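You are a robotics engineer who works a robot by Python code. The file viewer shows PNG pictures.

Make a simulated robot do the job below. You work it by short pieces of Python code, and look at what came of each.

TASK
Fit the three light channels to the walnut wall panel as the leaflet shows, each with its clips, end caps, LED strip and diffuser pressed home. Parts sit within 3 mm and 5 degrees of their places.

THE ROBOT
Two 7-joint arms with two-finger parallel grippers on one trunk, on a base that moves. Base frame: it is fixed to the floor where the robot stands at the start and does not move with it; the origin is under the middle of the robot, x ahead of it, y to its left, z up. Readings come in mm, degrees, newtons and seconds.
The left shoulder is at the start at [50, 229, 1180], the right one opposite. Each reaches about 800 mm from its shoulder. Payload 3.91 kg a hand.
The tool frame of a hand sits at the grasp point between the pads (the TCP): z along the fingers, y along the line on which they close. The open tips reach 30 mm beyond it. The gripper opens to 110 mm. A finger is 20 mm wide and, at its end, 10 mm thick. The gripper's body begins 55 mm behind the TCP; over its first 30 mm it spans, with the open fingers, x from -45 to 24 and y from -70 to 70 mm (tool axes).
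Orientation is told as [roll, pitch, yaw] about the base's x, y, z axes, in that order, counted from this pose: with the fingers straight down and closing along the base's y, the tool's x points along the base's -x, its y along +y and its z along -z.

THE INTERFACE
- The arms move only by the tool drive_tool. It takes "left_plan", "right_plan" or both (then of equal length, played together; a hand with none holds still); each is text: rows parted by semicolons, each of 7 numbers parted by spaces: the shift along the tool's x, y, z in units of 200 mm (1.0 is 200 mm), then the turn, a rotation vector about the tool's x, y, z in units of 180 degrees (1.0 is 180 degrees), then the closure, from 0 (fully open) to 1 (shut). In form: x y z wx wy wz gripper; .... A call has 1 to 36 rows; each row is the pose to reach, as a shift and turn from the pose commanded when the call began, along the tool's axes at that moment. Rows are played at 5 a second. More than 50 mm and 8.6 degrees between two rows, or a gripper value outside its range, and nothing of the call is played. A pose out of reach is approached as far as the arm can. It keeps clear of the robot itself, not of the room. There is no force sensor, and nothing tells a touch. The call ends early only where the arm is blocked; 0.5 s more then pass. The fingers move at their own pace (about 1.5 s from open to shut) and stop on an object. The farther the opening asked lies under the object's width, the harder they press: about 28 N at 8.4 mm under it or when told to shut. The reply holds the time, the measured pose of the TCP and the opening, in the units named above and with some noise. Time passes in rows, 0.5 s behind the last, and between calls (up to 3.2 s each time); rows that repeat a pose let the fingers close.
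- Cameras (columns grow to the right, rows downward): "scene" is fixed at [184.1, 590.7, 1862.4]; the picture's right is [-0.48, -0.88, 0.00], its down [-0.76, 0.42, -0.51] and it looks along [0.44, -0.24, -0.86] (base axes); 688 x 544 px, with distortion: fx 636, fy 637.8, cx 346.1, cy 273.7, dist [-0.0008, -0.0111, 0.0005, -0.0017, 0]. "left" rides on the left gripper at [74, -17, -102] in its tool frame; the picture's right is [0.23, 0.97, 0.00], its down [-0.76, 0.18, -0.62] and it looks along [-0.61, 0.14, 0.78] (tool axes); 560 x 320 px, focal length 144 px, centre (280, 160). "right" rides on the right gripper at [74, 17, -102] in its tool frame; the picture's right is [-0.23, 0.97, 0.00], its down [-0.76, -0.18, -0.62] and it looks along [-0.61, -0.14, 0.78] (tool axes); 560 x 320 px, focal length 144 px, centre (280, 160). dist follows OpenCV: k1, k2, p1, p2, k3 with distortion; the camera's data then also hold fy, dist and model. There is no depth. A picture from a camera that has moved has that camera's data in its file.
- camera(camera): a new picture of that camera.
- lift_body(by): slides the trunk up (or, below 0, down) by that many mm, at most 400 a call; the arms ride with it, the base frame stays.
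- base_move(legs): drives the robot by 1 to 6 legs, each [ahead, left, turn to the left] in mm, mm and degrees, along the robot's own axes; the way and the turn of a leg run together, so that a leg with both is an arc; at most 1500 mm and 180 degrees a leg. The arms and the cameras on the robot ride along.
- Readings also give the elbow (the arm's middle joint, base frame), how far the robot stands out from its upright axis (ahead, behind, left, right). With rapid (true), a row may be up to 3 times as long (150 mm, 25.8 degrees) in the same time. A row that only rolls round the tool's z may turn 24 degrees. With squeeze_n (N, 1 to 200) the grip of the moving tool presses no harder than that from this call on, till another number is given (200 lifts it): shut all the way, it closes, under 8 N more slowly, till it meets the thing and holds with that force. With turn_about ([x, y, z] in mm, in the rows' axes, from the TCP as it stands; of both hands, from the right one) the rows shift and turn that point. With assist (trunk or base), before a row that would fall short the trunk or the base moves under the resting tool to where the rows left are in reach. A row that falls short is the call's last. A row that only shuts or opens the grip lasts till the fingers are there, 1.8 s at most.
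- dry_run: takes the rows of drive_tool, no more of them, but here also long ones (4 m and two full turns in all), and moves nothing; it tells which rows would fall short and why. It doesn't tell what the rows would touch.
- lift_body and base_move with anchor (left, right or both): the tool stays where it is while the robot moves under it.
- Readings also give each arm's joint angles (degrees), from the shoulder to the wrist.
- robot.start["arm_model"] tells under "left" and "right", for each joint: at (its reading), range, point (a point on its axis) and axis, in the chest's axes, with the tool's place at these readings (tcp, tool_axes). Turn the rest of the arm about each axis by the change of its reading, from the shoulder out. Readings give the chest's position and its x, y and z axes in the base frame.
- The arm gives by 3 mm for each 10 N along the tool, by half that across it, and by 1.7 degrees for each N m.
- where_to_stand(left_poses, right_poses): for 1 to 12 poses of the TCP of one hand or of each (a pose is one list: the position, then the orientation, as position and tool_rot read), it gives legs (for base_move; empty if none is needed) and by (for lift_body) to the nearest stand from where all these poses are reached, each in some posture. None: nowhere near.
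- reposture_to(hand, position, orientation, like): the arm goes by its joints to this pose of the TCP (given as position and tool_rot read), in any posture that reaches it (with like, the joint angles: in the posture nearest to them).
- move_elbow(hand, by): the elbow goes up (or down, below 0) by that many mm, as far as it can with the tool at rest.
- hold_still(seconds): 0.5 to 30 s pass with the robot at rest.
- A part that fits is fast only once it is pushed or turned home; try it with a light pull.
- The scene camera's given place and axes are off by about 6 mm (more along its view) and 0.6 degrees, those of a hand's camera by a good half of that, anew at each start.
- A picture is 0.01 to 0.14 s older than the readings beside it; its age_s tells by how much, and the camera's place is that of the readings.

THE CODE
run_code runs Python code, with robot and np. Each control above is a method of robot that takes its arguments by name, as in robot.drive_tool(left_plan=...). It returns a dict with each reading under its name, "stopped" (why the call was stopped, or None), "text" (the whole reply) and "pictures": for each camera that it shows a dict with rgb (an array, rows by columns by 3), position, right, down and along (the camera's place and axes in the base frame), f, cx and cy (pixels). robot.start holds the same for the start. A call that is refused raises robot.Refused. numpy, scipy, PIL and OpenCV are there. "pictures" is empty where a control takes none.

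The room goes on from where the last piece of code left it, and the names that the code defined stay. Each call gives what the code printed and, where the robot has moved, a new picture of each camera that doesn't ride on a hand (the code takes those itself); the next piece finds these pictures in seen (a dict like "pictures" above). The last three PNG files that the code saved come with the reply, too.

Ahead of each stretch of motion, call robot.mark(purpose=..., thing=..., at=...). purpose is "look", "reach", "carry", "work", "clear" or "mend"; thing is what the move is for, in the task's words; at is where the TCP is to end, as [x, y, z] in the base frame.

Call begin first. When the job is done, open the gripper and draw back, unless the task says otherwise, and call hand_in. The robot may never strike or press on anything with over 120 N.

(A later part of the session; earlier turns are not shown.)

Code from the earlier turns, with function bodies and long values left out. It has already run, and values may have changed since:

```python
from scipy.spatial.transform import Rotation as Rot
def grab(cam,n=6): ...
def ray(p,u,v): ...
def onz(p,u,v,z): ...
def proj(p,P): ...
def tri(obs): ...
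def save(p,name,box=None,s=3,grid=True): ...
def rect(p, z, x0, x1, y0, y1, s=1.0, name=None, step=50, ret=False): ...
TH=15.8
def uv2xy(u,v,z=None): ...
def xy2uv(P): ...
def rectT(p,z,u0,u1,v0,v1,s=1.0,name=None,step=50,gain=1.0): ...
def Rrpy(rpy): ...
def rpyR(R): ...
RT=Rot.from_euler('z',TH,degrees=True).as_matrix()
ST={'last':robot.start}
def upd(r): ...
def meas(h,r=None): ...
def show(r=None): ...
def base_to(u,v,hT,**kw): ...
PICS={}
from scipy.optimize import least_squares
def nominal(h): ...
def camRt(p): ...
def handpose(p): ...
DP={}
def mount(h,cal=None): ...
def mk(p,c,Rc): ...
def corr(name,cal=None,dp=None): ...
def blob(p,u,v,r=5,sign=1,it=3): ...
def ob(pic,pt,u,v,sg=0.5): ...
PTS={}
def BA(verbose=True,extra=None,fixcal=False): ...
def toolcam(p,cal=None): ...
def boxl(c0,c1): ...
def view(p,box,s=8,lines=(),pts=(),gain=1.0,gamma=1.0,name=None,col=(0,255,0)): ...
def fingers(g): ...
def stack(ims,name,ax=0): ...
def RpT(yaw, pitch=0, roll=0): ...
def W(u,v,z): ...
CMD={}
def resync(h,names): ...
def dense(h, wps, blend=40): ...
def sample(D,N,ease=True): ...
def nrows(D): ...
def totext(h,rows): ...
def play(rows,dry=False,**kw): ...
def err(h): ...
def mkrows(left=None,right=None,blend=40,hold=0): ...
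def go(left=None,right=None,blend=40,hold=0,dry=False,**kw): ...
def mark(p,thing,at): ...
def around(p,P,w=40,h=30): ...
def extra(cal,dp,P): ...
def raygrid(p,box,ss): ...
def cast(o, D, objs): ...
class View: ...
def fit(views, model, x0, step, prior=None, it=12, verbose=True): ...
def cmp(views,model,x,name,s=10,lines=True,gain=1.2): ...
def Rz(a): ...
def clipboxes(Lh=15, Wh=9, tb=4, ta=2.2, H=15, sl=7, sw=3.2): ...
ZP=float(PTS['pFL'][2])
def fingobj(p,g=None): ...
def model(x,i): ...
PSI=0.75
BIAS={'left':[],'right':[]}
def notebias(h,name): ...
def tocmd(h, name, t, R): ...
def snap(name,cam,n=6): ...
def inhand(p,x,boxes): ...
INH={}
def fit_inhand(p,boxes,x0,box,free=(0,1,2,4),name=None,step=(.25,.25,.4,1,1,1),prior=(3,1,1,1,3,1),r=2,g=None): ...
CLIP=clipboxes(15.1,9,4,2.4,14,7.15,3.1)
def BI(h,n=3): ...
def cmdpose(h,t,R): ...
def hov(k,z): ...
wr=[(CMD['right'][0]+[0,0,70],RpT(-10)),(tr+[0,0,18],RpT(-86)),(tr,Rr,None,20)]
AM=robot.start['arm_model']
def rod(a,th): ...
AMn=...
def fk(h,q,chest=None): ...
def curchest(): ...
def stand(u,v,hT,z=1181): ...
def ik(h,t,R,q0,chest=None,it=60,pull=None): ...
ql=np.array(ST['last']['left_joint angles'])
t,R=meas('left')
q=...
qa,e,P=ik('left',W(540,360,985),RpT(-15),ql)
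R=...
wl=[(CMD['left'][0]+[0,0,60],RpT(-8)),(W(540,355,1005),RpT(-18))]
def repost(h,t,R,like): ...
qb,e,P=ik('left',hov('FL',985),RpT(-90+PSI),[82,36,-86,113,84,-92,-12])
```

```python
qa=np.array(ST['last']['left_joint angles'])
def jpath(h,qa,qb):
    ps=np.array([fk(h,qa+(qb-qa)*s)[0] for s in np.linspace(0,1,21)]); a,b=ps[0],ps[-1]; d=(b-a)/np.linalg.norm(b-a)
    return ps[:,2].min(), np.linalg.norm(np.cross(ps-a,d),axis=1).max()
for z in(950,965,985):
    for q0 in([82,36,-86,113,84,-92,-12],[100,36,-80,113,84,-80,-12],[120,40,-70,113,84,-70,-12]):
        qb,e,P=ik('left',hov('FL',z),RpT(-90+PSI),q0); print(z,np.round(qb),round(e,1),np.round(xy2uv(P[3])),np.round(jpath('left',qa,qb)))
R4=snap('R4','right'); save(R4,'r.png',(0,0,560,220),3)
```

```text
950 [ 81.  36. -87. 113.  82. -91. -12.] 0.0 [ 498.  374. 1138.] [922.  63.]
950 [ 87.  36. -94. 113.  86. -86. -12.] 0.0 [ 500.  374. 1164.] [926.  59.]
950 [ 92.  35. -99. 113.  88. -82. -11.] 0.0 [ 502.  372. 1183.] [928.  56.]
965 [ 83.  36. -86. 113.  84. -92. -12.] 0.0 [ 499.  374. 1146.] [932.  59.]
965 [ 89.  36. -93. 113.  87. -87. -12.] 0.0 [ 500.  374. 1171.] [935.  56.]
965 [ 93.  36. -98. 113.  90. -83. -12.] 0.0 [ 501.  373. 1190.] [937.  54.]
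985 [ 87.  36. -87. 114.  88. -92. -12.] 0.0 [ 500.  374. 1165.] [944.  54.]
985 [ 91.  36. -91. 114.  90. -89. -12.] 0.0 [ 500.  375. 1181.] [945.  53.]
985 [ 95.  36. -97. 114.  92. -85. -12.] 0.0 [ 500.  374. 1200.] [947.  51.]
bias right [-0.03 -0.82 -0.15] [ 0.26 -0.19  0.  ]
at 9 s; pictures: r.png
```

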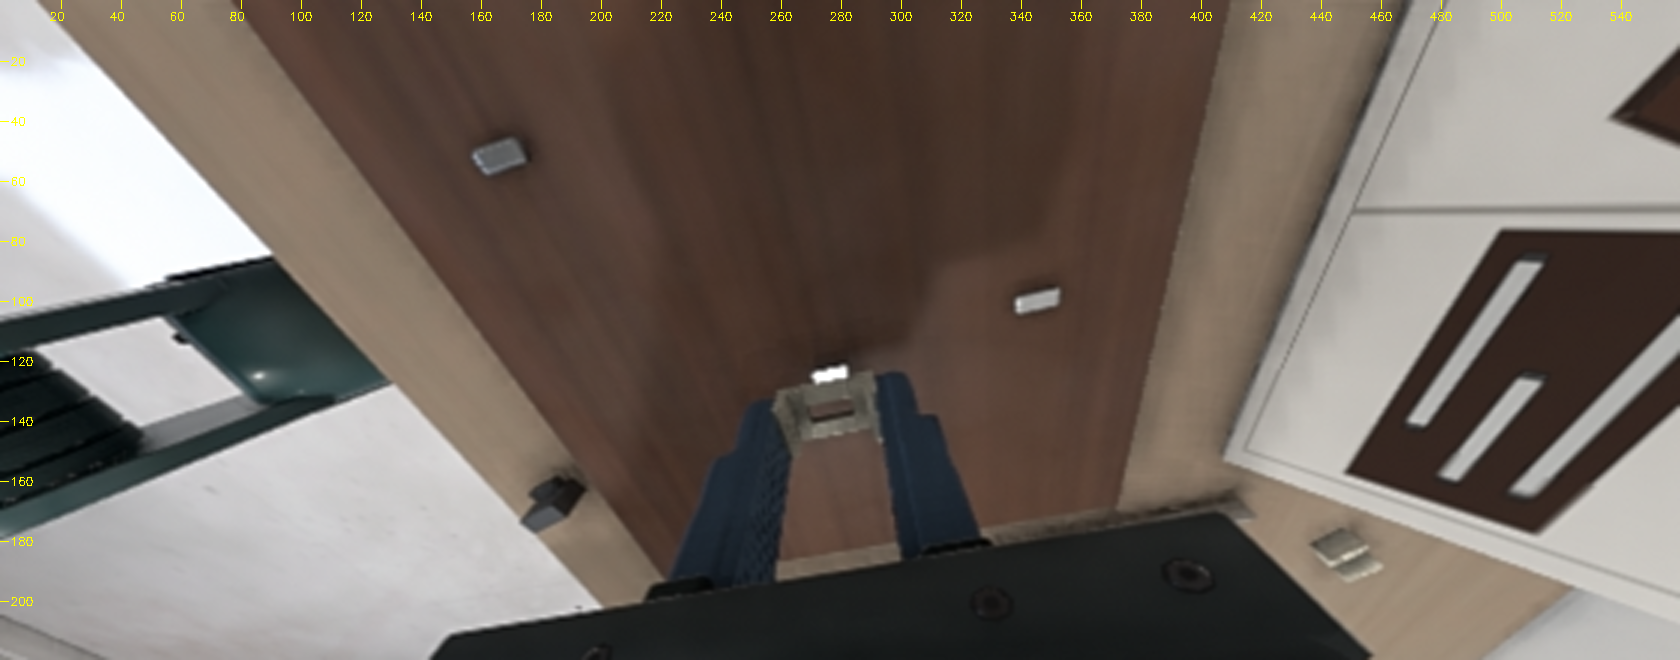

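```python
done=False
for z,q0 in((965,[120,40,-70,113,84,-70,-12]),(965,[82,36,-86,113,84,-92,-12]),(950,[120,40,-70,113,84,-70,-12]),(1005,[120,40,-70,113,84,-70,-12]),(1040,[120,40,-70,113,84,-70,-12])):
    qb,e,P=ik('left',hov('FL',z),RpT(-90+PSI),q0)
    try:
        repost('left',hov('FL',z),RpT(-90+PSI),qb); done=True; print('ok',z); break
    except robot.Refused as ex: print(z,ex)
if done:
    L4=snap('L4','left');show();save(L4,'l.png',(0,0,560,220),3)
```

```text
965 it found no way there; nothing moved
965 it found no way there; nothing moved
950 it found no way there; nothing moved
1005 it found no way there; nothing moved
1040 it found no way there; nothing moved
at 9 s; pictures: scene
```

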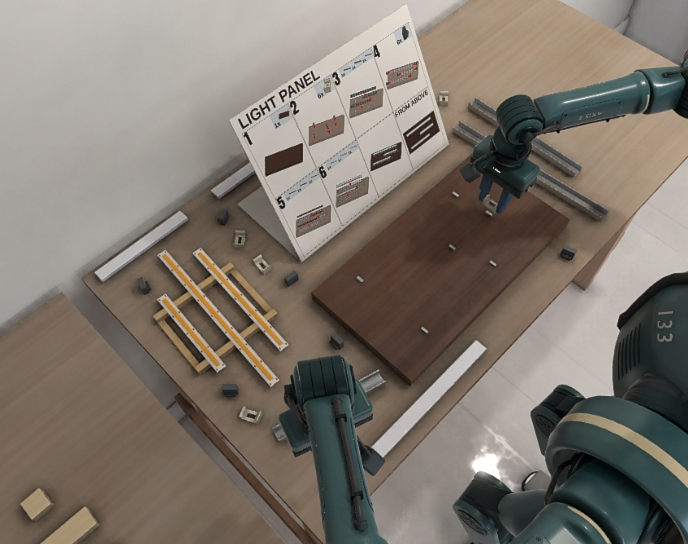

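```python
def jpath2(h,qa,qb):
    F=[fk(h,qa+(qb-qa)*s) for s in np.linspace(0,1,15)]; ps=np.array([f[0] for f in F]); a,b=ps[0],ps[-1]
    dev=np.linalg.norm(ps-(a+(b-a)*np.linspace(0,1,15)[:,None]),axis=1).max()
    return min(a[2],b[2])-ps[:,2].min(),dev,max(np.degrees(np.arccos(-f[1][2,2])) for f in F)
def family(h,t,R,q,n=30,stepd=6):
    out=[]
    q,e,P=ik(h,t,R,q)
    for sg in(1,-1):
        qq=q.copy();prev=None
        for k in range(n):
            p,Rc,P,A=fk(h,qq); J=np.vstack([np.cross(A,p-P).T/200,A.T]); nn=np.linalg.svd(J)[2][-1]
            if prev is None: nn=nn*sg*np.sign(nn[0])
            elif nn@prev<0: nn=-nn
            prev=nn; qq,e,P=ik(h,t,R,qq+nn*stepd,it=5)
            if e>1: break
            out.append((qq.copy(),P[3]))
    return out
res=[]
for u,v,z in((540,355,1005),(545,330,1005),(550,300,1005),(560,250,1005),(540,380,1020),(530,330,1030),(570,200,1005)):
    f=family('left',W(u,v,z),RpT(-30),[60,60,-60,118,95,-85,10])
    f=[(jpath2('left',qa,q),q,e) for q,e in f if q[1]<88]
    if f:
        b=min(f,key=lambda x:x[0][2]); print((u,v,z),np.round(b[0]),np.round(b[1]),np.round(xy2uv(b[2])))
        b=min(f,key=lambda x:np.abs(x[1]-qa).max()); print('    ',np.round(b[0]),np.round(b[1]),np.round(xy2uv(b[2])))
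print('present family')
for q,e in family('left',*meas('left'),qa)[::2]: print(np.round(q),np.round(xy2uv(e)))
```

```text
code26:5: RuntimeWarning: invalid value encountered in arccos
  return min(a[2],b[2])-ps[:,2].min(),dev,max(np.degrees(np.arccos(-f[1][2,2])) for f in F)
(540, 355, 1005) [ 3. 31.  0.] [  22.   67.   -7.  121.   79. -115.    4.] [ 303.  494. 1073.]
     [ 3. 31.  0.] [  22.   67.   -7.  121.   79. -115.    4.] [ 303.  494. 1073.]
(545, 330, 1005) [ 8. 39.  2.] [  31.   67.  -17.  122.   81. -113.   10.] [ 319.  492. 1080.]
     [ 8. 39.  2.] [  31.   67.  -17.  122.   81. -113.   10.] [ 319.  492. 1080.]
(550, 300, 1005) [14. 47.  3.] [  38.   63.  -25.  123.   80. -115.   15.] [ 343.  481. 1074.]
     [14. 47.  3.] [  38.   63.  -25.  123.   80. -115.   15.] [ 343.  481. 1074.]
(560, 250, 1005) [25. 60.  6.] [  51.   58.  -40.  123.   81. -113.   25.] [ 383.  465. 1081.]
     [25. 60.  6.] [  51.   58.  -40.  123.   81. -113.   25.] [ 383.  465. 1081.]
(540, 380, 1020) [ 0. 26.  1.] [  30.   82.  -19.  118.   89. -103.    1.] [ 279.  515. 1144.]
     [ 0. 25.  1.] [  21.   72.   -4.  118.   83. -113.    0.] [ 291.  503. 1096.]
(530, 330, 1030) [ 0. 32.  2.] [  33.   70.  -16.  125.   86. -115.   12.] [ 314.  498. 1096.]
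     [ 0. 32.  2.] [  33.   70.  -16.  125.   86. -115.   12.] [ 314.  498. 1096.]
(570, 200, 1005) [37. 73. 10.] [  57.   49.  -47.  122.   80. -114.   32.] [ 424.  434. 1074.]
     [37. 73. 10.] [  57.   49.  -47.  122.   80. -114.   32.] [ 424.  434. 1074.]
present family
[-17. 112.   8. 121. 104. -72.  15.] [ 291.  496. 1285.]
[-15. 118.   3. 121. 108. -65.  13.] [ 296.  481. 1316.]
[-15. 125.  -1. 121. 113. -58.  10.] [ 304.  463. 1346.]
[-16. 132.  -5. 121. 119. -52.   7.] [ 313.  441. 1371.]
[-17. 138.  -8. 121. 125. -47.   2.] [ 323.  418. 1392.]
[-18. 144. -11. 121. 132. -42.  -3.] [ 333.  394. 1409.]
[-20. 106.  15. 121. 100. -77.  16.] [ 288.  505. 1257.]
[-26. 102.  23. 121.  98. -82.  17.] [ 286.  510. 1236.]
[-33. 100.  32. 121.  96. -85.  17.] [ 286.  513. 1221.]
[-41.  98.  41. 121.  95. -87.  18.] [ 286.  514. 1211.]
[-49.  97.  50. 121.  94. -88.  18.] [ 286.  515. 1204.]
[-57.  96.  58. 121.  93. -89.  18.] [ 286.  515. 1198.]
[-65.  96.  67. 121.  93. -90.  18.] [ 286.  515. 1193.]
at 9 s; pictures: none, as the robot has not moved
```

```python
done=False
for (u,v,z,ya),q0 in(((555,270,985,-35),[55,62,-50,122,85,-98,15]),((548,310,990,-28),[45,70,-40,122,85,-100,12]),((542,345,1000,-20),[35,75,-28,121,85,-104,12])):
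    qb,e,P=ik('left',W(u,v,z),RpT(ya),q0); print(np.round(qb),np.round(jpath2('left',qa,qb)))
    try:
        repost('left',W(u,v,z),RpT(ya),qb); done=True; print('ok',z); break
    except robot.Refused as ex: print(z,ex)
show()
```

```text
[ 79.  71. -78. 124.  88. -93.  17.] [15. 53.  8.]
left at [556.5 270.  984.6] [  0.    0.1 -35.2] meas-cmd [ 1.5 -0.  -0.4] [ 0.1  0.1 -0.2] gap 30.0 q [-38.7, 124.0, 27.9, 123.5, 104.7, -63.5, 14.0] t 12.6
None
ok 985
left uvz [556.5 270.  984.6] rpyT [  0.    0.1 -35.2] gap 30.0 q [-38.7, 124.0, 27.9, 123.5, 104.7, -63.5, 14.0] elb [ 366.  460. 1306.]
right uvz [ 663.1 -188.   936.6] rpyT [  0.1   0.3 -89.2] gap 30.0 q [84.6, 40.0, -91.3, 97.7, -94.8, 85.5, -32.8] elb [ 487. -431. 1150.]
t 12.6 stopped None base [186.8, 32.5, 15.7] chest [ 187.2  -19.5 1176.1] out [531.0, 295.0, 555.0, 475.0]
at 13 s; pictures: scene
```

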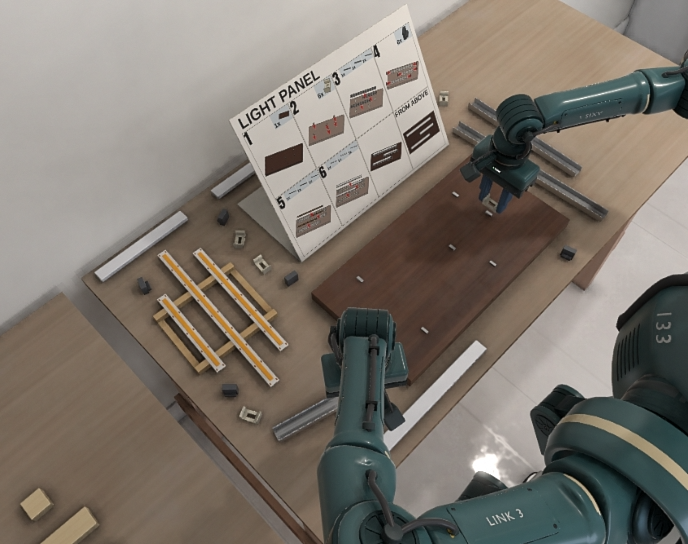

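```python
qa=np.array(ST['last']['left_joint angles'])
for ya in(-90,90):
    go([(hov('FL',950),RpT(ya+PSI)),(hov('FL',895),None)],dry=True)
print(robot.where_to_stand(left_poses=[[*map(float,hov('FL',900)),0.,0.,TH-90]])['text'])
for z in(1181,1120,1060,1250):
    q,e,P=ik('left',hov('FL',900),RpT(-90),qa,stand(187,-19,0,z),it=150); print(z,np.round(q),round(e,1))
for z in(965,985,1005):
  for q0 in([82,36,-86,113,84,-92,-12],[120,40,-70,113,84,-70,-12],[140,60,-140,113,100,-60,-12]):
    qb,e,P=ik('left',hov('FL',z),RpT(-90+PSI),q0); print(z,np.round(qb),np.round(jpath2('left',qa,qb)))
```

```text
left hand would fall short: row 7, 8, 9 (row 7: joint 1, 2 at its end (1 is at the shoulder); short by 13.0 mm and 4.0 degrees; another posture of the arm reaches the last pose; with assist the robot looks for a place from which the rows are in reach)
left hand would fall short: row 15, 16, 17, 18 (row 15: joint 1, 2 at its end (1 is at the shoulder); short by 8.0 mm and 4.0 degrees; another posture of the arm reaches the last pose; with assist the robot looks for a place from which the rows are in reach)
legs: []
by: 0.0
1181 [-66. 147.  50. 112.  96. -55. -11.] 96.4
1120 [-66. 147.  58. 113. 101. -64. -14.] 39.2
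1060 [-61. 147.  62. 113. 109. -70. -17.] 20.4
1250 [-66. 147.  43. 109.  89. -46.  -7.] 177.9
965 [ 83.  36. -86. 113.  85. -92. -12.] [ 38. 151.  23.]
965 [ 93.  35. -98. 113.  90. -83. -12.] [ 33. 142.  27.]
965 [ 110.   31. -118.  113.  100.  -68.  -13.] [ 23. 124.  36.]
985 [ 87.  36. -87. 113.  89. -92. -12.] [ 45. 147.  24.]
985 [ 95.  36. -96. 113.  93. -85. -12.] [ 41. 140.  28.]
985 [ 114.   31. -118.  113.  104.  -69.  -14.] [ 32. 122.  37.]
1005 [ 91.  36. -88. 113.  92. -92. -12.] [ 33. 144.  26.]
1005 [ 98.  36. -95. 113.  95. -87. -12.] [ 30. 138.  28.]
1005 [ 117.   31. -118.  113.  107.  -70.  -15.] [ 22. 119.  38.]
at 13 s; pictures: scene
```

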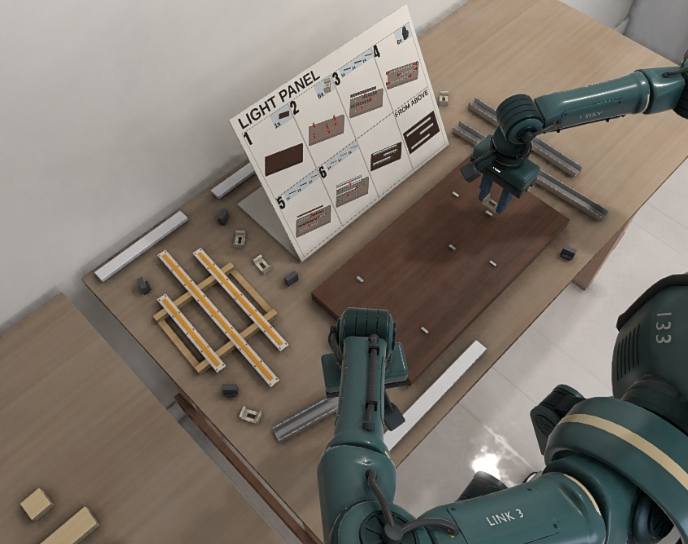

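```python
done=False
for (u,v,z,ya),q0 in(((584,100,1030,-20),[110,36,-110,113,98,-78,55]),((584,100,1060,-20),[115,36,-110,113,98,-78,55]),((584,100,1030,-20),[100,36,-95,113,98,-88,55]),((584,100,1100,-10),[125,36,-110,113,98,-78,65])):
    qb,e,P=ik('left',W(u,v,z),RpT(ya),q0); print(np.round(qb),np.round(jpath2('left',qa,qb)))
    try:
        repost('left',W(u,v,z),RpT(ya),qb); done=True; print('ok',z); break
    except robot.Refused as ex: print(z,ex)
show()
```

```text
[ 112.   37. -107.  114.  105.  -80.   54.] [ 13. 124.  33.]
1030 it found no way there; nothing moved
[ 116.   36. -106.  113.  109.  -82.   52.] [  0. 123.  34.]
1060 it found no way there; nothing moved
[101.  38. -94. 114.  99. -89.  55.] [ 16. 133.  28.]
1030 it found no way there; nothing moved
[ 123.   36. -107.  110.  116.  -84.   60.] [  0. 121.  36.]
1100 it found no way there; nothing moved
left uvz [556.5 270.  984.6] rpyT [  0.    0.1 -35.2] gap 30.0 q [-38.7, 124.0, 27.9, 123.5, 104.7, -63.5, 14.0] elb [ 366.  460. 1306.]
right uvz [ 663.1 -188.   936.6] rpyT [  0.1   0.3 -89.2] gap 30.0 q [84.6, 40.0, -91.3, 97.7, -94.8, 85.5, -32.8] elb [ 487. -431. 1150.]
t 12.6 stopped None base [186.8, 32.5, 15.7] chest [ 187.2  -19.5 1176.1] out [531.0, 295.0, 555.0, 475.0]
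at 13 s; pictures: scene
```

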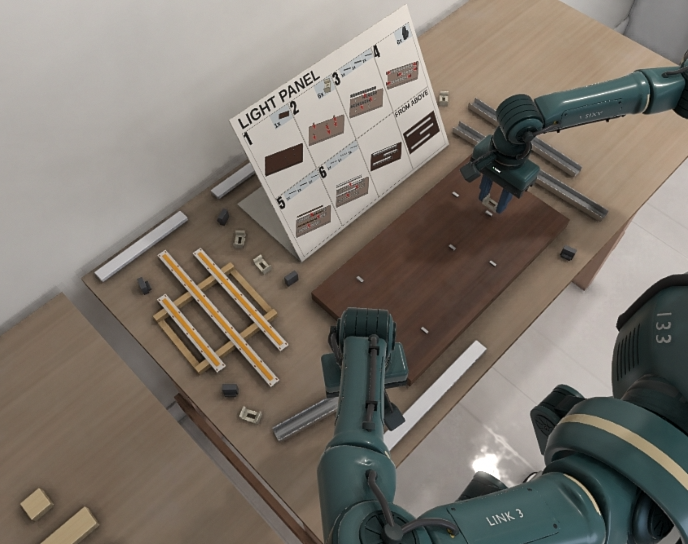

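```python
R5=snap('R5','right',10); L5=snap('L5','left')
ks=['FR','BR','MR']
def studobj(P,psi,d): return (np.r_[P[:2],ZP],RT@Rz(psi-90),[((-d[1],-d[0],0),(d[1],d[0],d[2]),20)])
vs=[View(R5,around(R5,PTS[k],16,11),5) for k in ks]
held=inhand(R5,INH['right'],CLIP)
def model(x,i): return [studobj(W(*x[3+2*i:5+2*i],0),PSI,x[:3])]+([held] if i==2 else [])
x0=[6.5,2.6,4]+[c for k in ks for c in xy2uv(PTS[k])[:2]]
for i,v in enumerate(vs): v.focus(model(x0,i)[:1],4)
x=fit(vs,model,x0,[.25]*9); cmp(vs,model,x,'c.png',14); print(np.round(x0,1))
xi=fit_inhand(R5,CLIP,INH['right'],(250,115,305,165),free=(0,1),name='d.png')
save(L5,'l.png',(0,0,560,220),3)
```

```text
bias right [ 0.37 -0.43 -0.21] [ 0.22 -0.11  0.06]
bias left [ 1.14 -0.57 -0.24] [ 0.1   0.1  -0.19]
fit [   6.83    2.75    6.27  586.35 -104.61  735.57 -176.99  661.71 -187.95] rms 9.07 it 4
[   6.5    2.6    4.   586.3 -103.2  736.  -176.2  661.6 -187.1]
fit [2.19 1.38] rms 21.31 it 7
at 13 s; pictures: c.png, d.png, l.png
```

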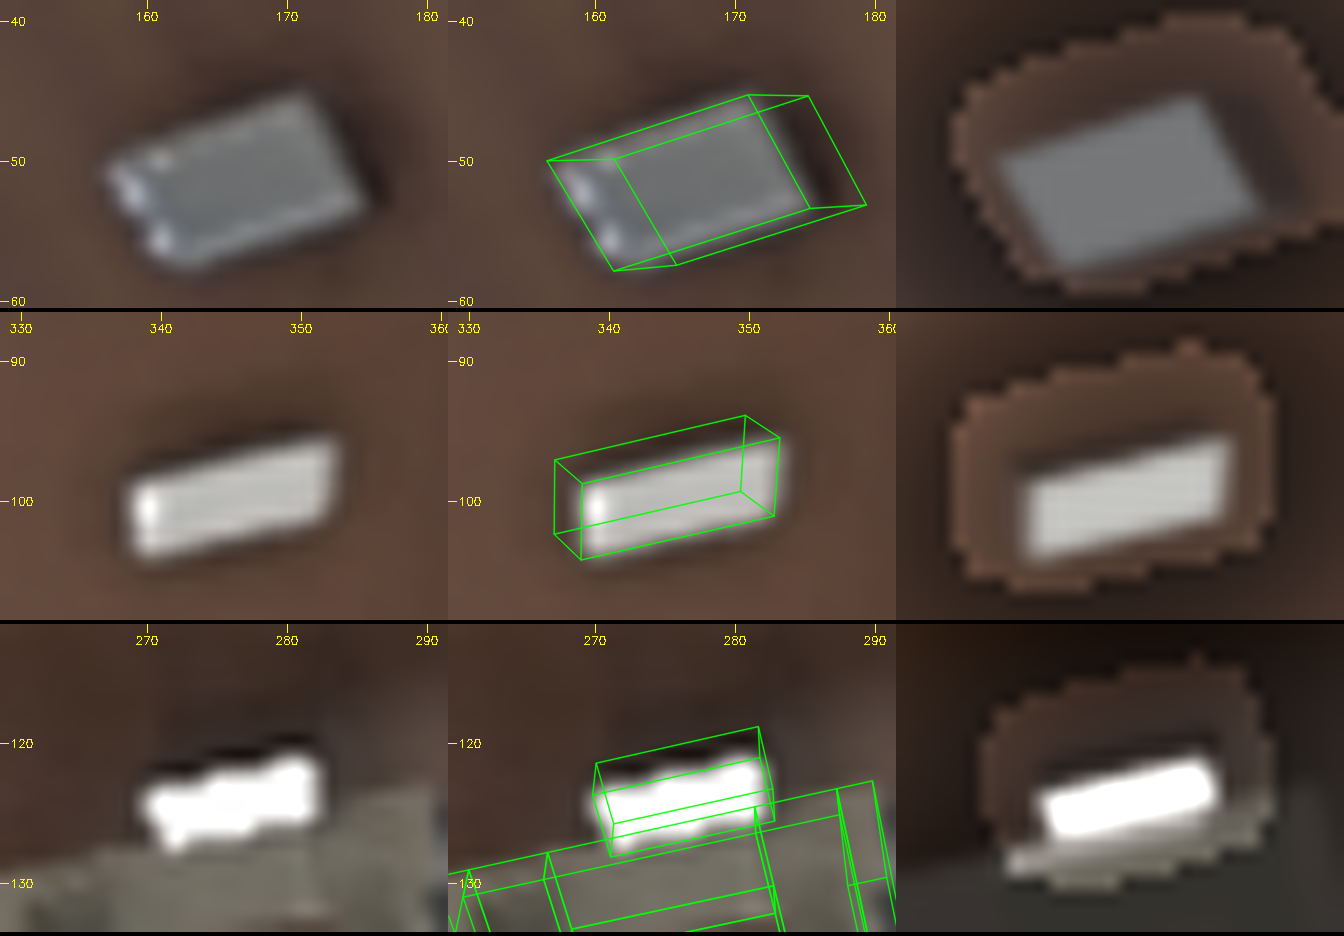

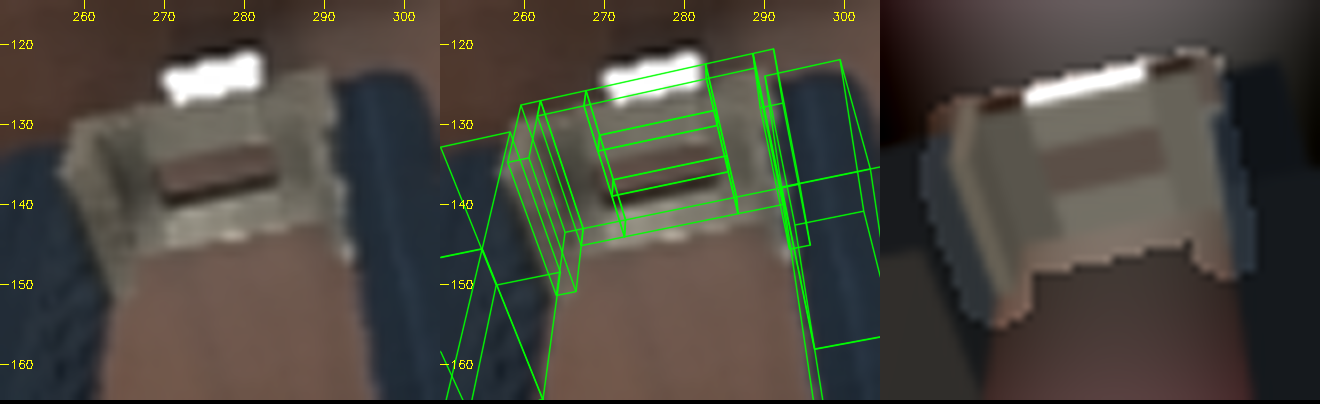

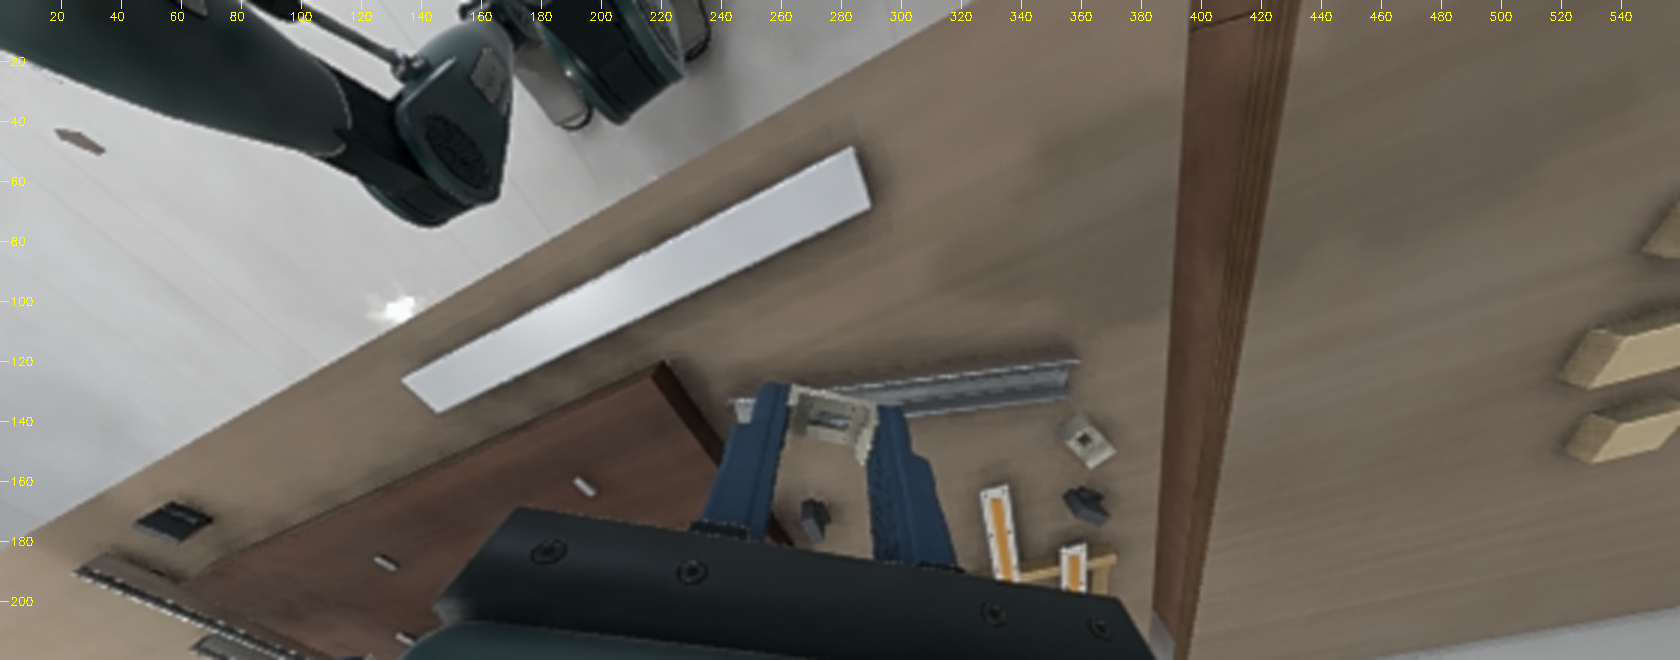

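```python
for k,i in zip(ks,range(3)):
    ob('R5',k,*proj(R5,W(*x[3+2*i:5+2*i],ZP+x[2])),.25)
for k in('FL','FR'):
    uv=proj(L5,PTS[k]); b=blob(PICS['L5'],*uv,6); print(k,uv,b); ob('L5',k,*b,.3)
for k,uv in dict(d3=(284,48.3),d4=(290,68),d1=(133.5,126),d2=(145.3,137),pFL=(216.7,125),pFLb=(221,120)).items(): print(k,proj(L5,PTS[k]),uv); ob('L5',k,*uv,.6)
BA(extra=extra)
for h,n in(('right','R5'),('left','L5')):
    t,R=corr(n)['tool']; print(h,xy2uv(t-CMD[h][0]),xy2uv(np.degrees(Rot.from_matrix(R@CMD[h][1].T).as_rotvec())))
```

```text
FL [194.60458394 161.50862828] (np.float64(194.227035008944), np.float64(161.8851919750591))
FR [128.25306431 187.44812107] (np.float64(127.64023666285912), np.float64(187.34390682000088))
d3 [283.96198518  47.02576488] (284, 48.3)
d4 [290.6620097   67.33968205] (290, 68)
d1 [132.9177214  125.66876557] (133.5, 126)
d2 [145.95267666 136.99955936] (145.3, 137)
pFL [216.61618001 124.96824886] (216.7, 125)
pFLb [221.07213632 119.27819296] (221, 120)
left [ 4.38  2.69 -3.76 -0.24  0.02  0.16] +- [0.51 0.3  0.66 0.09 0.11 0.09]
right [-7.68  0.37  9.91 -0.49  0.15  0.  ] +- [0.51 0.3  0.63 0.08 0.12 0.09]
scene [ 0.17 -0.32 -2.08 -0.29 -0.5  -0.12] +- [3.96 3.61 3.69 0.21 0.23 0.11]
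BL [731.5  91.8 875.1] [0.9 0.6 0.9]
BR [ 736.  -177.   875.2] [0.8 0.7 1. ]
FL [584.   85.5 875.2] [0.6 0.5 0.9]
FR [ 585.7 -103.7  875.2] [0.6 0.5 0.9]
ML [660.4 -78.2 875.2] [0.8 0.7 1. ]
MR [ 661.5 -187.9  875.1] [0.6 0.7 1. ]
T_a [ -5.5 -55.7  29.7] [0.5 0.3 0.6]
T_b [-24.  -50.6  29.9] [0.5 0.3 0.6]
T_c [24.3 50.2 30. ] [0.5 0.3 0.6]
T_d [ 5.8 55.5 30.2] [0.5 0.3 0.6]
T_led [ 24.3   0.  -86. ] [0.9 0.2 0.6]
T_s1 [  8.9 -49.9 -62.1] [0.8 0.6 0.7]
T_s2 [ 14.5 -30.1 -62.1] [0.8 0.4 0.7]
T_s3 [ 28.1  18.1 -62.1] [0.8 0.4 0.7]
T_s4 [ 33.7  37.9 -62.1] [0.8 0.6 0.7]
ca [532.2 375.7 854. ] [0.8 0.7 1.1]
cb [685.7 392.  854. ] [1.3 1.1 1.2]
cc [495.4  -8.4 853.9] [0.6 0.5 1.1]
d1 [489.2  29.1 858.8] [0.6 0.6 1. ]
d2 [512.9  29.5 859. ] [0.7 0.7 1. ]
d3 [488.4 307.1 858.7] [0.7 0.6 1. ]
d4 [511.9 307.5 858.9] [0.7 0.6 1. ]
lfR [ 841.6 -285.9  851.4] [3.8 3.8 4.2]
pBL [775.1 172.2 870.6] [1.4 1.1 1. ]
pBR [ 781.7 -286.4  870.6] [1.6 1.6 1. ]
pFL [539.6 169.1 870.6] [0.6 0.6 0.9]
pFLb [539.6 169.1 847.6] [0.6 0.6 1. ]
pFR [ 544.1 -288.1  870.7] [1.1 1.2 0.9]
pFRb [ 544.1 -288.1  847.5] [1.1 1.2 1. ]
st1 [697.7 328.7 860.5] [1.3 1.  1.8]
L0 rms 0.24 [] [-0.41  0.03  0.08 -0.02  0.03 -0.02]
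L1 rms 0.28 [] [ 0.17  0.37  0.02  0.04 -0.01 -0.03]
L2 rms 0.15 [] [ 0.3  -0.66  0.29 -0.02 -0.02 -0.  ]
L5 rms 0.27 [] [-0.25  0.16 -0.03  0.01  0.02  0.05]
R0 rms 0.36 [] [ 0.23  0.02  0.12  0.   -0.02 -0.04]
R1 rms 0.32 [] [-0.4   0.03  0.11 -0.    0.02  0.02]
R2 rms 0.48 [('d2', [-1.4, -0.1])] [ 0.41 -0.35 -0.26  0.01  0.    0.01]
R5 rms 0.04 [] [-0.06  0.34 -0.33  0.   -0.   -0.02]
S0 rms 0.26 [] 0
S1 rms 0.24 [] 0
TL rms 0.13 [] [-0.  0.  0. -0. -0.  0.]
TR rms 0.17 [] [-0.  0. -0. -0.  0. -0.]
right [ 0.3999201  -0.08502342 -0.54078676] [ 0.21674055 -0.11030349  0.04129782]
left [ 0.93707773 -0.34284998 -0.2730624 ] [ 0.11493888  0.12006093 -0.13977725]
at 13 s; pictures: none, as the robot has not moved
```

```python
ZP=870.6; ZS=875.2
def place_pose(h,name,P,R,inh):
    # part origin (inh xyz in tool) to P
    return tocmd(h,name,np.asarray(P)-R@np.array(inh[:3]),R)
t,R=place_pose('right','R5',np.r_[PTS['MR'][:2],ZS+2],RpT(-90+PSI),INH['right'])
mark('carry','clip',t-[0,0,6.6])
go(right=[(t,R,None,14)])
R6=snap('R6','right',10)
def studview(p,k,inh,name):
    o=inhand(p,inh,CLIP); s=studobj(PTS[k],PSI,[6.7,2.7,ZS-ZP])
    L=[(o[0]+o[1]@a,o[0]+o[1]@b) for a,b in boxl(*CLIP[-1][:2])]+[(s[0]+s[1]@a,s[0]+s[1]@b,(255,0,0)) for a,b in boxl(*s[2][0][:2]) if a[2]>1 and b[2]>1]
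    bx=around(p,o[0],24,18); stack([view(p,bx,16,gain=1.2),view(p,bx,16,L,gain=1.2)],name,1)
studview(R6,'MR',INH['right'],'c.png')
```

```text
right at [ 662.3 -189.6  913.1] [ -0.2   0.  -89.2] meas-cmd [ 1.  -1.2  1.4] [0.2 0.1 0.1] gap 30.0 q [82.1, 39.4, -92.5, 96.4, -96.8, 83.4, -33.3] t 13.4
{"right joints allow a turn about the tool's z of": [200.0, -140.0]}
bias right [ 0.82 -0.56  0.08] [0.14 0.07 0.13]
at 13 s; pictures: scene, c.png
```

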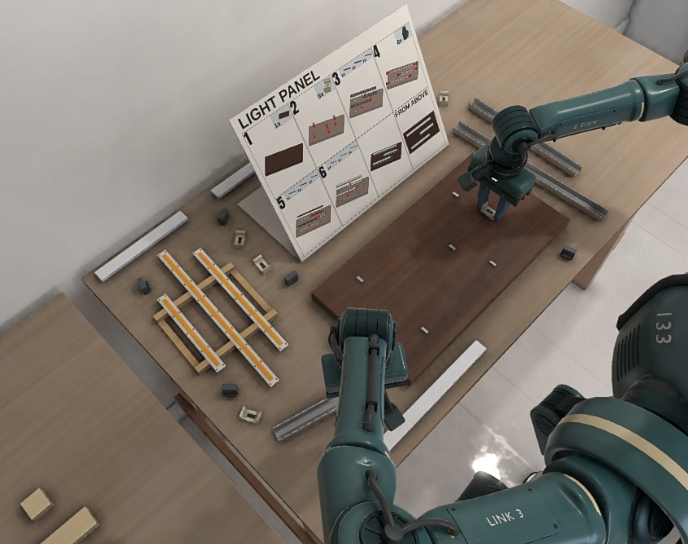

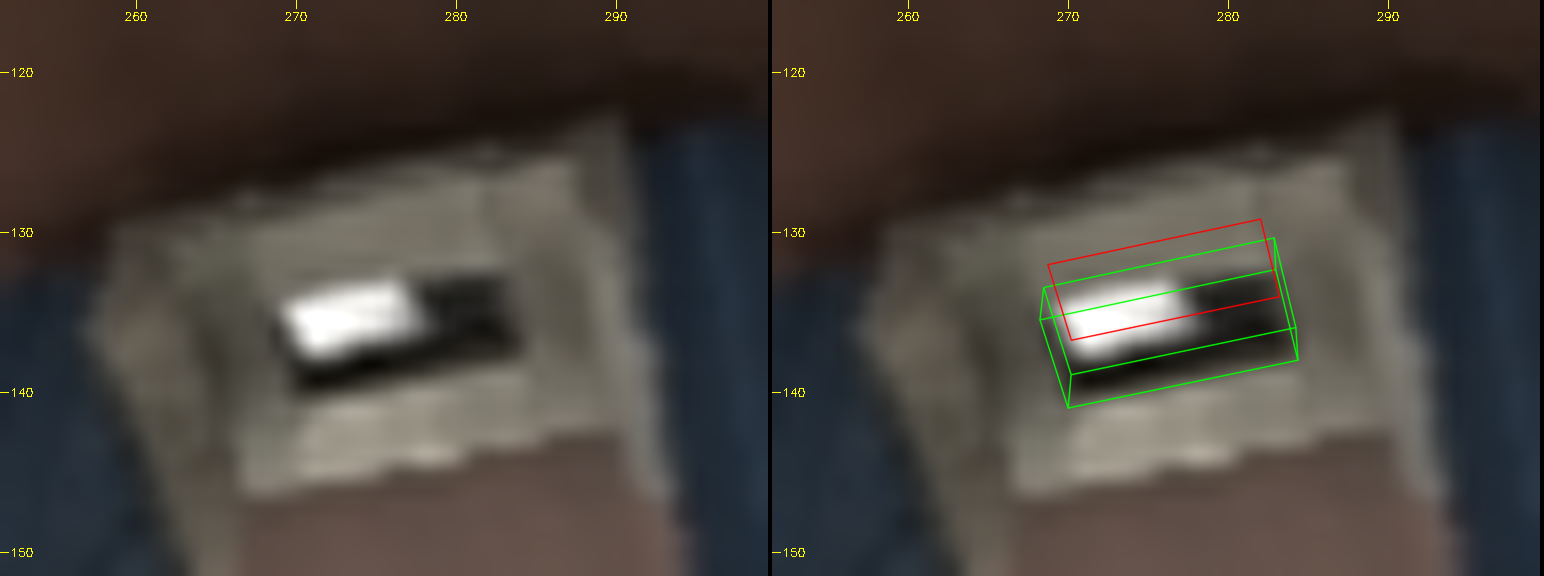

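```python
def studpx(p,k,extraobjs=(),h=6.3):
    # pixel of the stud's top centre
    P=np.r_[PTS[k][:2],ZS]; v=View(p,around(p,P,20,14),5)
    def m(x,i):
        o=studobj(PTS[k]+np.r_[x,0],PSI,[6.8,2.75,h]); return [(o[0]+[0,0,ZS-ZP-h],o[1],o[2])]+list(extraobjs)
    v.focus(m([0,0],0)[:1],4); x=fit([v],m,[0,0],[.25,.25],prior=[3,3],verbose=False)
    return proj(p,P+np.r_[x,0]),x
def reloc(name,ks,extraobjs=(),zs=.4,add=True):
    p=corr(name); h=p['cam']; uv=[]
    for k in ks:
        a,x=studpx(p,k,extraobjs); uv.append(a); print(k,'seen-pred',np.round(xy2uv(x),2))
        if add: ob(name,k,*a,.25)
    return solve_dp(name,[PTS[k] for k in ks],uv,zs)
def solve_dp(name,P,uv,zs=.4,sg=.2):
    h=PICS[name]['cam']; tc,Rc=PICS[name]['cmd']; t0,R0_=PICS[name]['hp']; b=BI(h,4)
    d0=np.r_[tc+b[:3]-t0,0,0,0]
    f=lambda d:np.r_[((proj(corr(name,None,d),np.array(P))-uv)/sg).ravel(),(d-d0)/[1,1,zs,.07,.07,.07]]
    s=least_squares(f,d0); DP[name]=s.x; p=corr(name); t,R=p['tool']
    print('tool',np.round(xy2uv(t),2),'tool-cmd',np.round(xy2uv(t-tc),2),'res',np.round(s.fun[:2*len(P)]*sg,2)); return p
R6=reloc('R6',['FR','BR'])
o=inhand(R6,INH['right'],CLIP); print('clip-stud',np.round(xy2uv(o[0]-PTS['MR']),2))
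studview(R6,'MR',INH['right'],'c.png')
```

```text
FR seen-pred [-0.74 -1.28]
BR seen-pred [ 0.05 -1.49]
tool [ 662.32 -187.6   911.29] tool-cmd [ 1.02  0.75 -0.45] res [ 0.05 -0.07 -0.04  0.01]
clip-stud [0.52 0.78 2.23]
at 13 s; pictures: c.png
```

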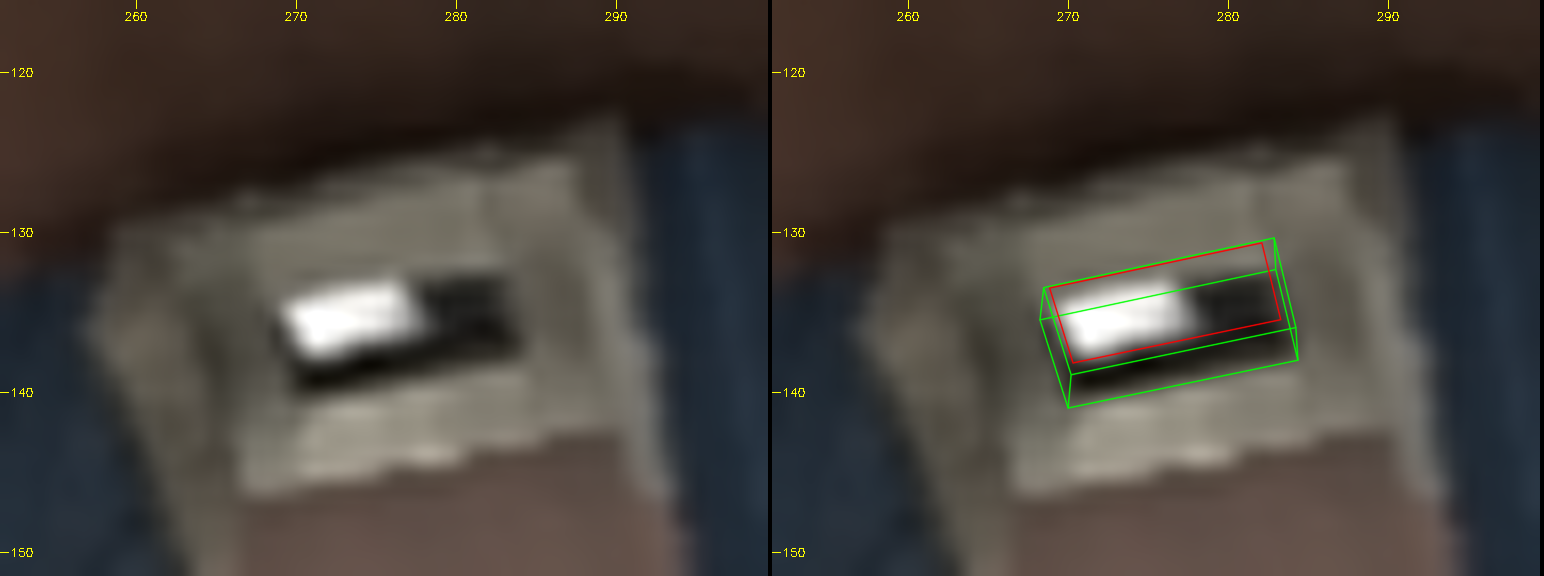

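```python
t,R=place_pose('right','R6',np.r_[PTS['MR'][:2],ZP],RpT(-90+PSI),INH['right'])
mark('work','clip',t)
play({'right':[(t+[0,0,6],R,18),(t+[0,0,4],R,18),(t+[0,0,2],R,18),(t+[0,0,0],R,18),(t+[0,0,-2],R,18)]})
R7=snap('R7','right',10); R7=reloc('R7',['FR','BR'],zs=3,add=False)
o=inhand(R7,INH['right'],CLIP); print('clip-stud',np.round(xy2uv(o[0]-PTS['MR']),2))
studview(R7,'MR',INH['right'],'c.png')
```

```text
right at [ 662.  -189.   909.8] [  0.2  -0.1 -89.3] meas-cmd [1.3 0.2 6.8] [ 0.  -0.1  0.1] gap 30.0 q [81.8, 39.5, -92.7, 96.6, -97.4, 82.8, -33.1] t 14.6
{"right joints allow a turn about the tool's z of": [200.0, -140.0]}
bias right [1.19 1.7  5.91] [ 0.08 -0.15  0.14]
FR seen-pred [-0.04 -0.32]
BR seen-pred [ 0.26 -0.65]
tool [ 661.72 -187.08  908.64] tool-cmd [1.05 2.1  5.6 ] res [-0.03  0.03  0.04 -0.08]
clip-stud [ 0.15  1.33 -0.43]
at 15 s; pictures: scene, c.png
```

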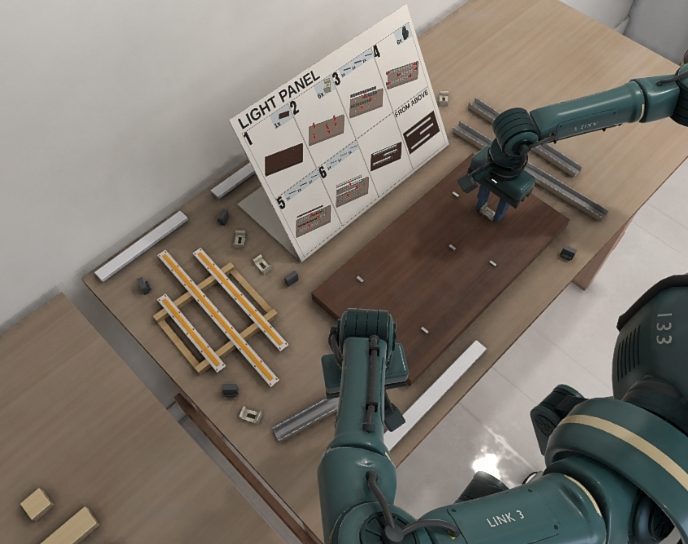

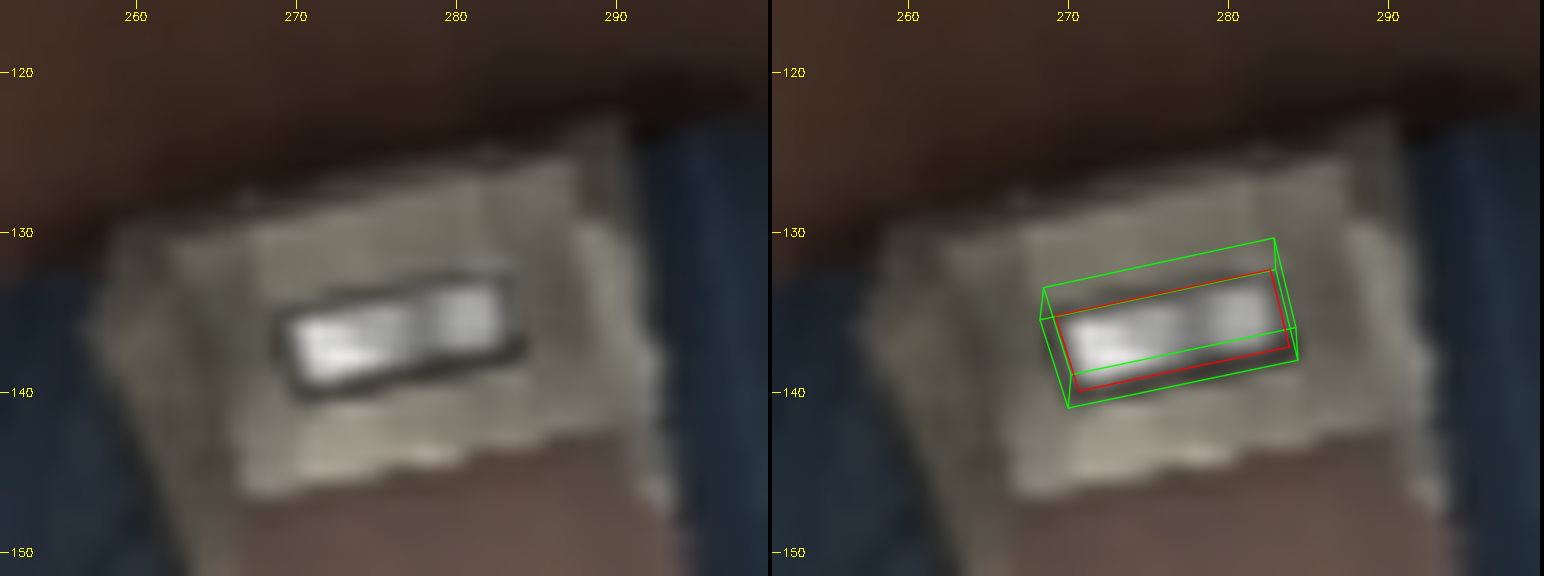

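```python
t,R=CMD['right']; t=t+W(0.3,1.0,0)
play({'right':[(t+[0,0,-2],R,18),(t+[0,0,-4],R,18)]})
R8=snap('R8','right',10); R8=reloc('R8',['FR','BR'],zs=6,add=False)
o=inhand(R8,INH['right'],CLIP); print('clip-stud',np.round(xy2uv(o[0]-PTS['MR']),2))
studview(R8,'MR',INH['right'],'c.png')
```

```text
right at [ 661.9 -188.9  909.8] [  0.3  -0.1 -89.2] meas-cmd [ 0.9 -0.7 10.8] [ 0.  -0.2  0.2] gap 30.0 q [81.7, 39.3, -92.6, 96.5, -97.5, 82.9, -33.0] t 15.2
{"right joints allow a turn about the tool's z of": [210.0, -140.0]}
bias right [0.91 0.82 9.89] [ 0.02 -0.22  0.17]
FR seen-pred [-0.19 -0.38]
BR seen-pred [ 0.43 -0.49]
tool [ 661.65 -186.98  908.5 ] tool-cmd [0.68 1.2  9.46] res [ 0.   -0.05 -0.02  0.05]
clip-stud [ 0.13  1.38 -0.57]
at 15 s; pictures: scene, c.png
```

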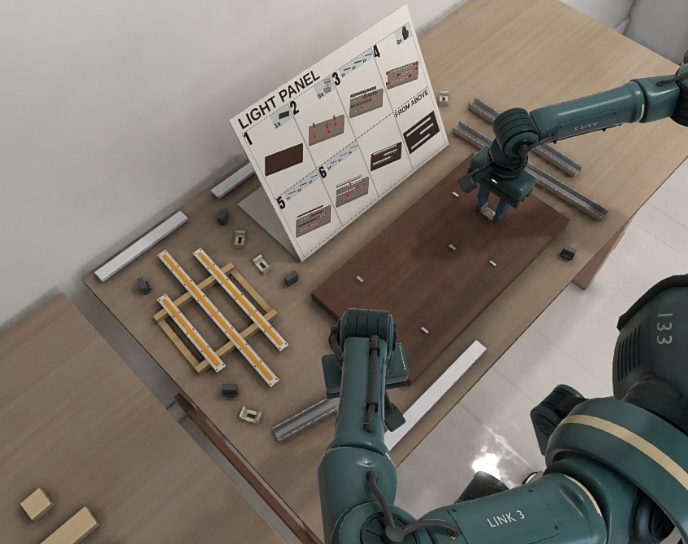

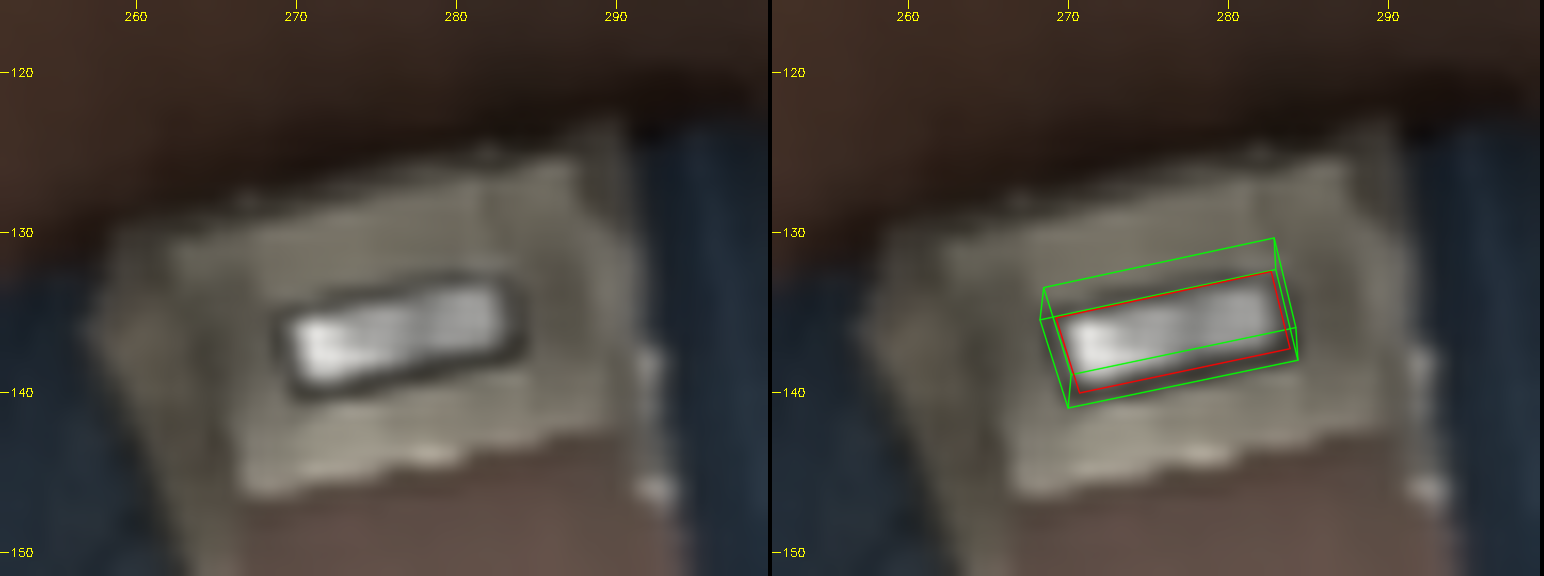

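```python
t,R=CMD['right']; t=t+[0,0,13.3]
play({'right':[(t-[0,0,4],R,18),(t,R,18)]})
R9=snap('R9','right',10); R9=reloc('R9',['FR','BR'],zs=6,add=False)
o=inhand(R9,INH['right'],CLIP); print('clip-stud',np.round(xy2uv(o[0]-PTS['MR']),2))
studview(R9,'MR',INH['right'],'c.png')
```

```text
right at [ 662.  -188.9  909.9] [  0.1  -0.3 -89.1] meas-cmd [ 1.  -0.7 -2.4] [-0.2 -0.   0.3] gap 30.0 q [81.9, 39.5, -92.6, 96.9, -97.3, 83.2, -32.9] t 15.8
{"right joints allow a turn about the tool's z of": [200.0, -140.0]}
bias right [ 0.79  0.46 -3.78] [-0.12  0.04  0.22]
FR seen-pred [-0.17 -0.85]
BR seen-pred [ 0.02 -0.82]
tool [ 661.79 -186.89  908.48] tool-cmd [ 0.82  1.28 -3.87] res [ 0.01 -0.04 -0.02  0.03]
clip-stud [ 0.1   1.39 -0.6 ]
at 16 s; pictures: scene, c.png
```

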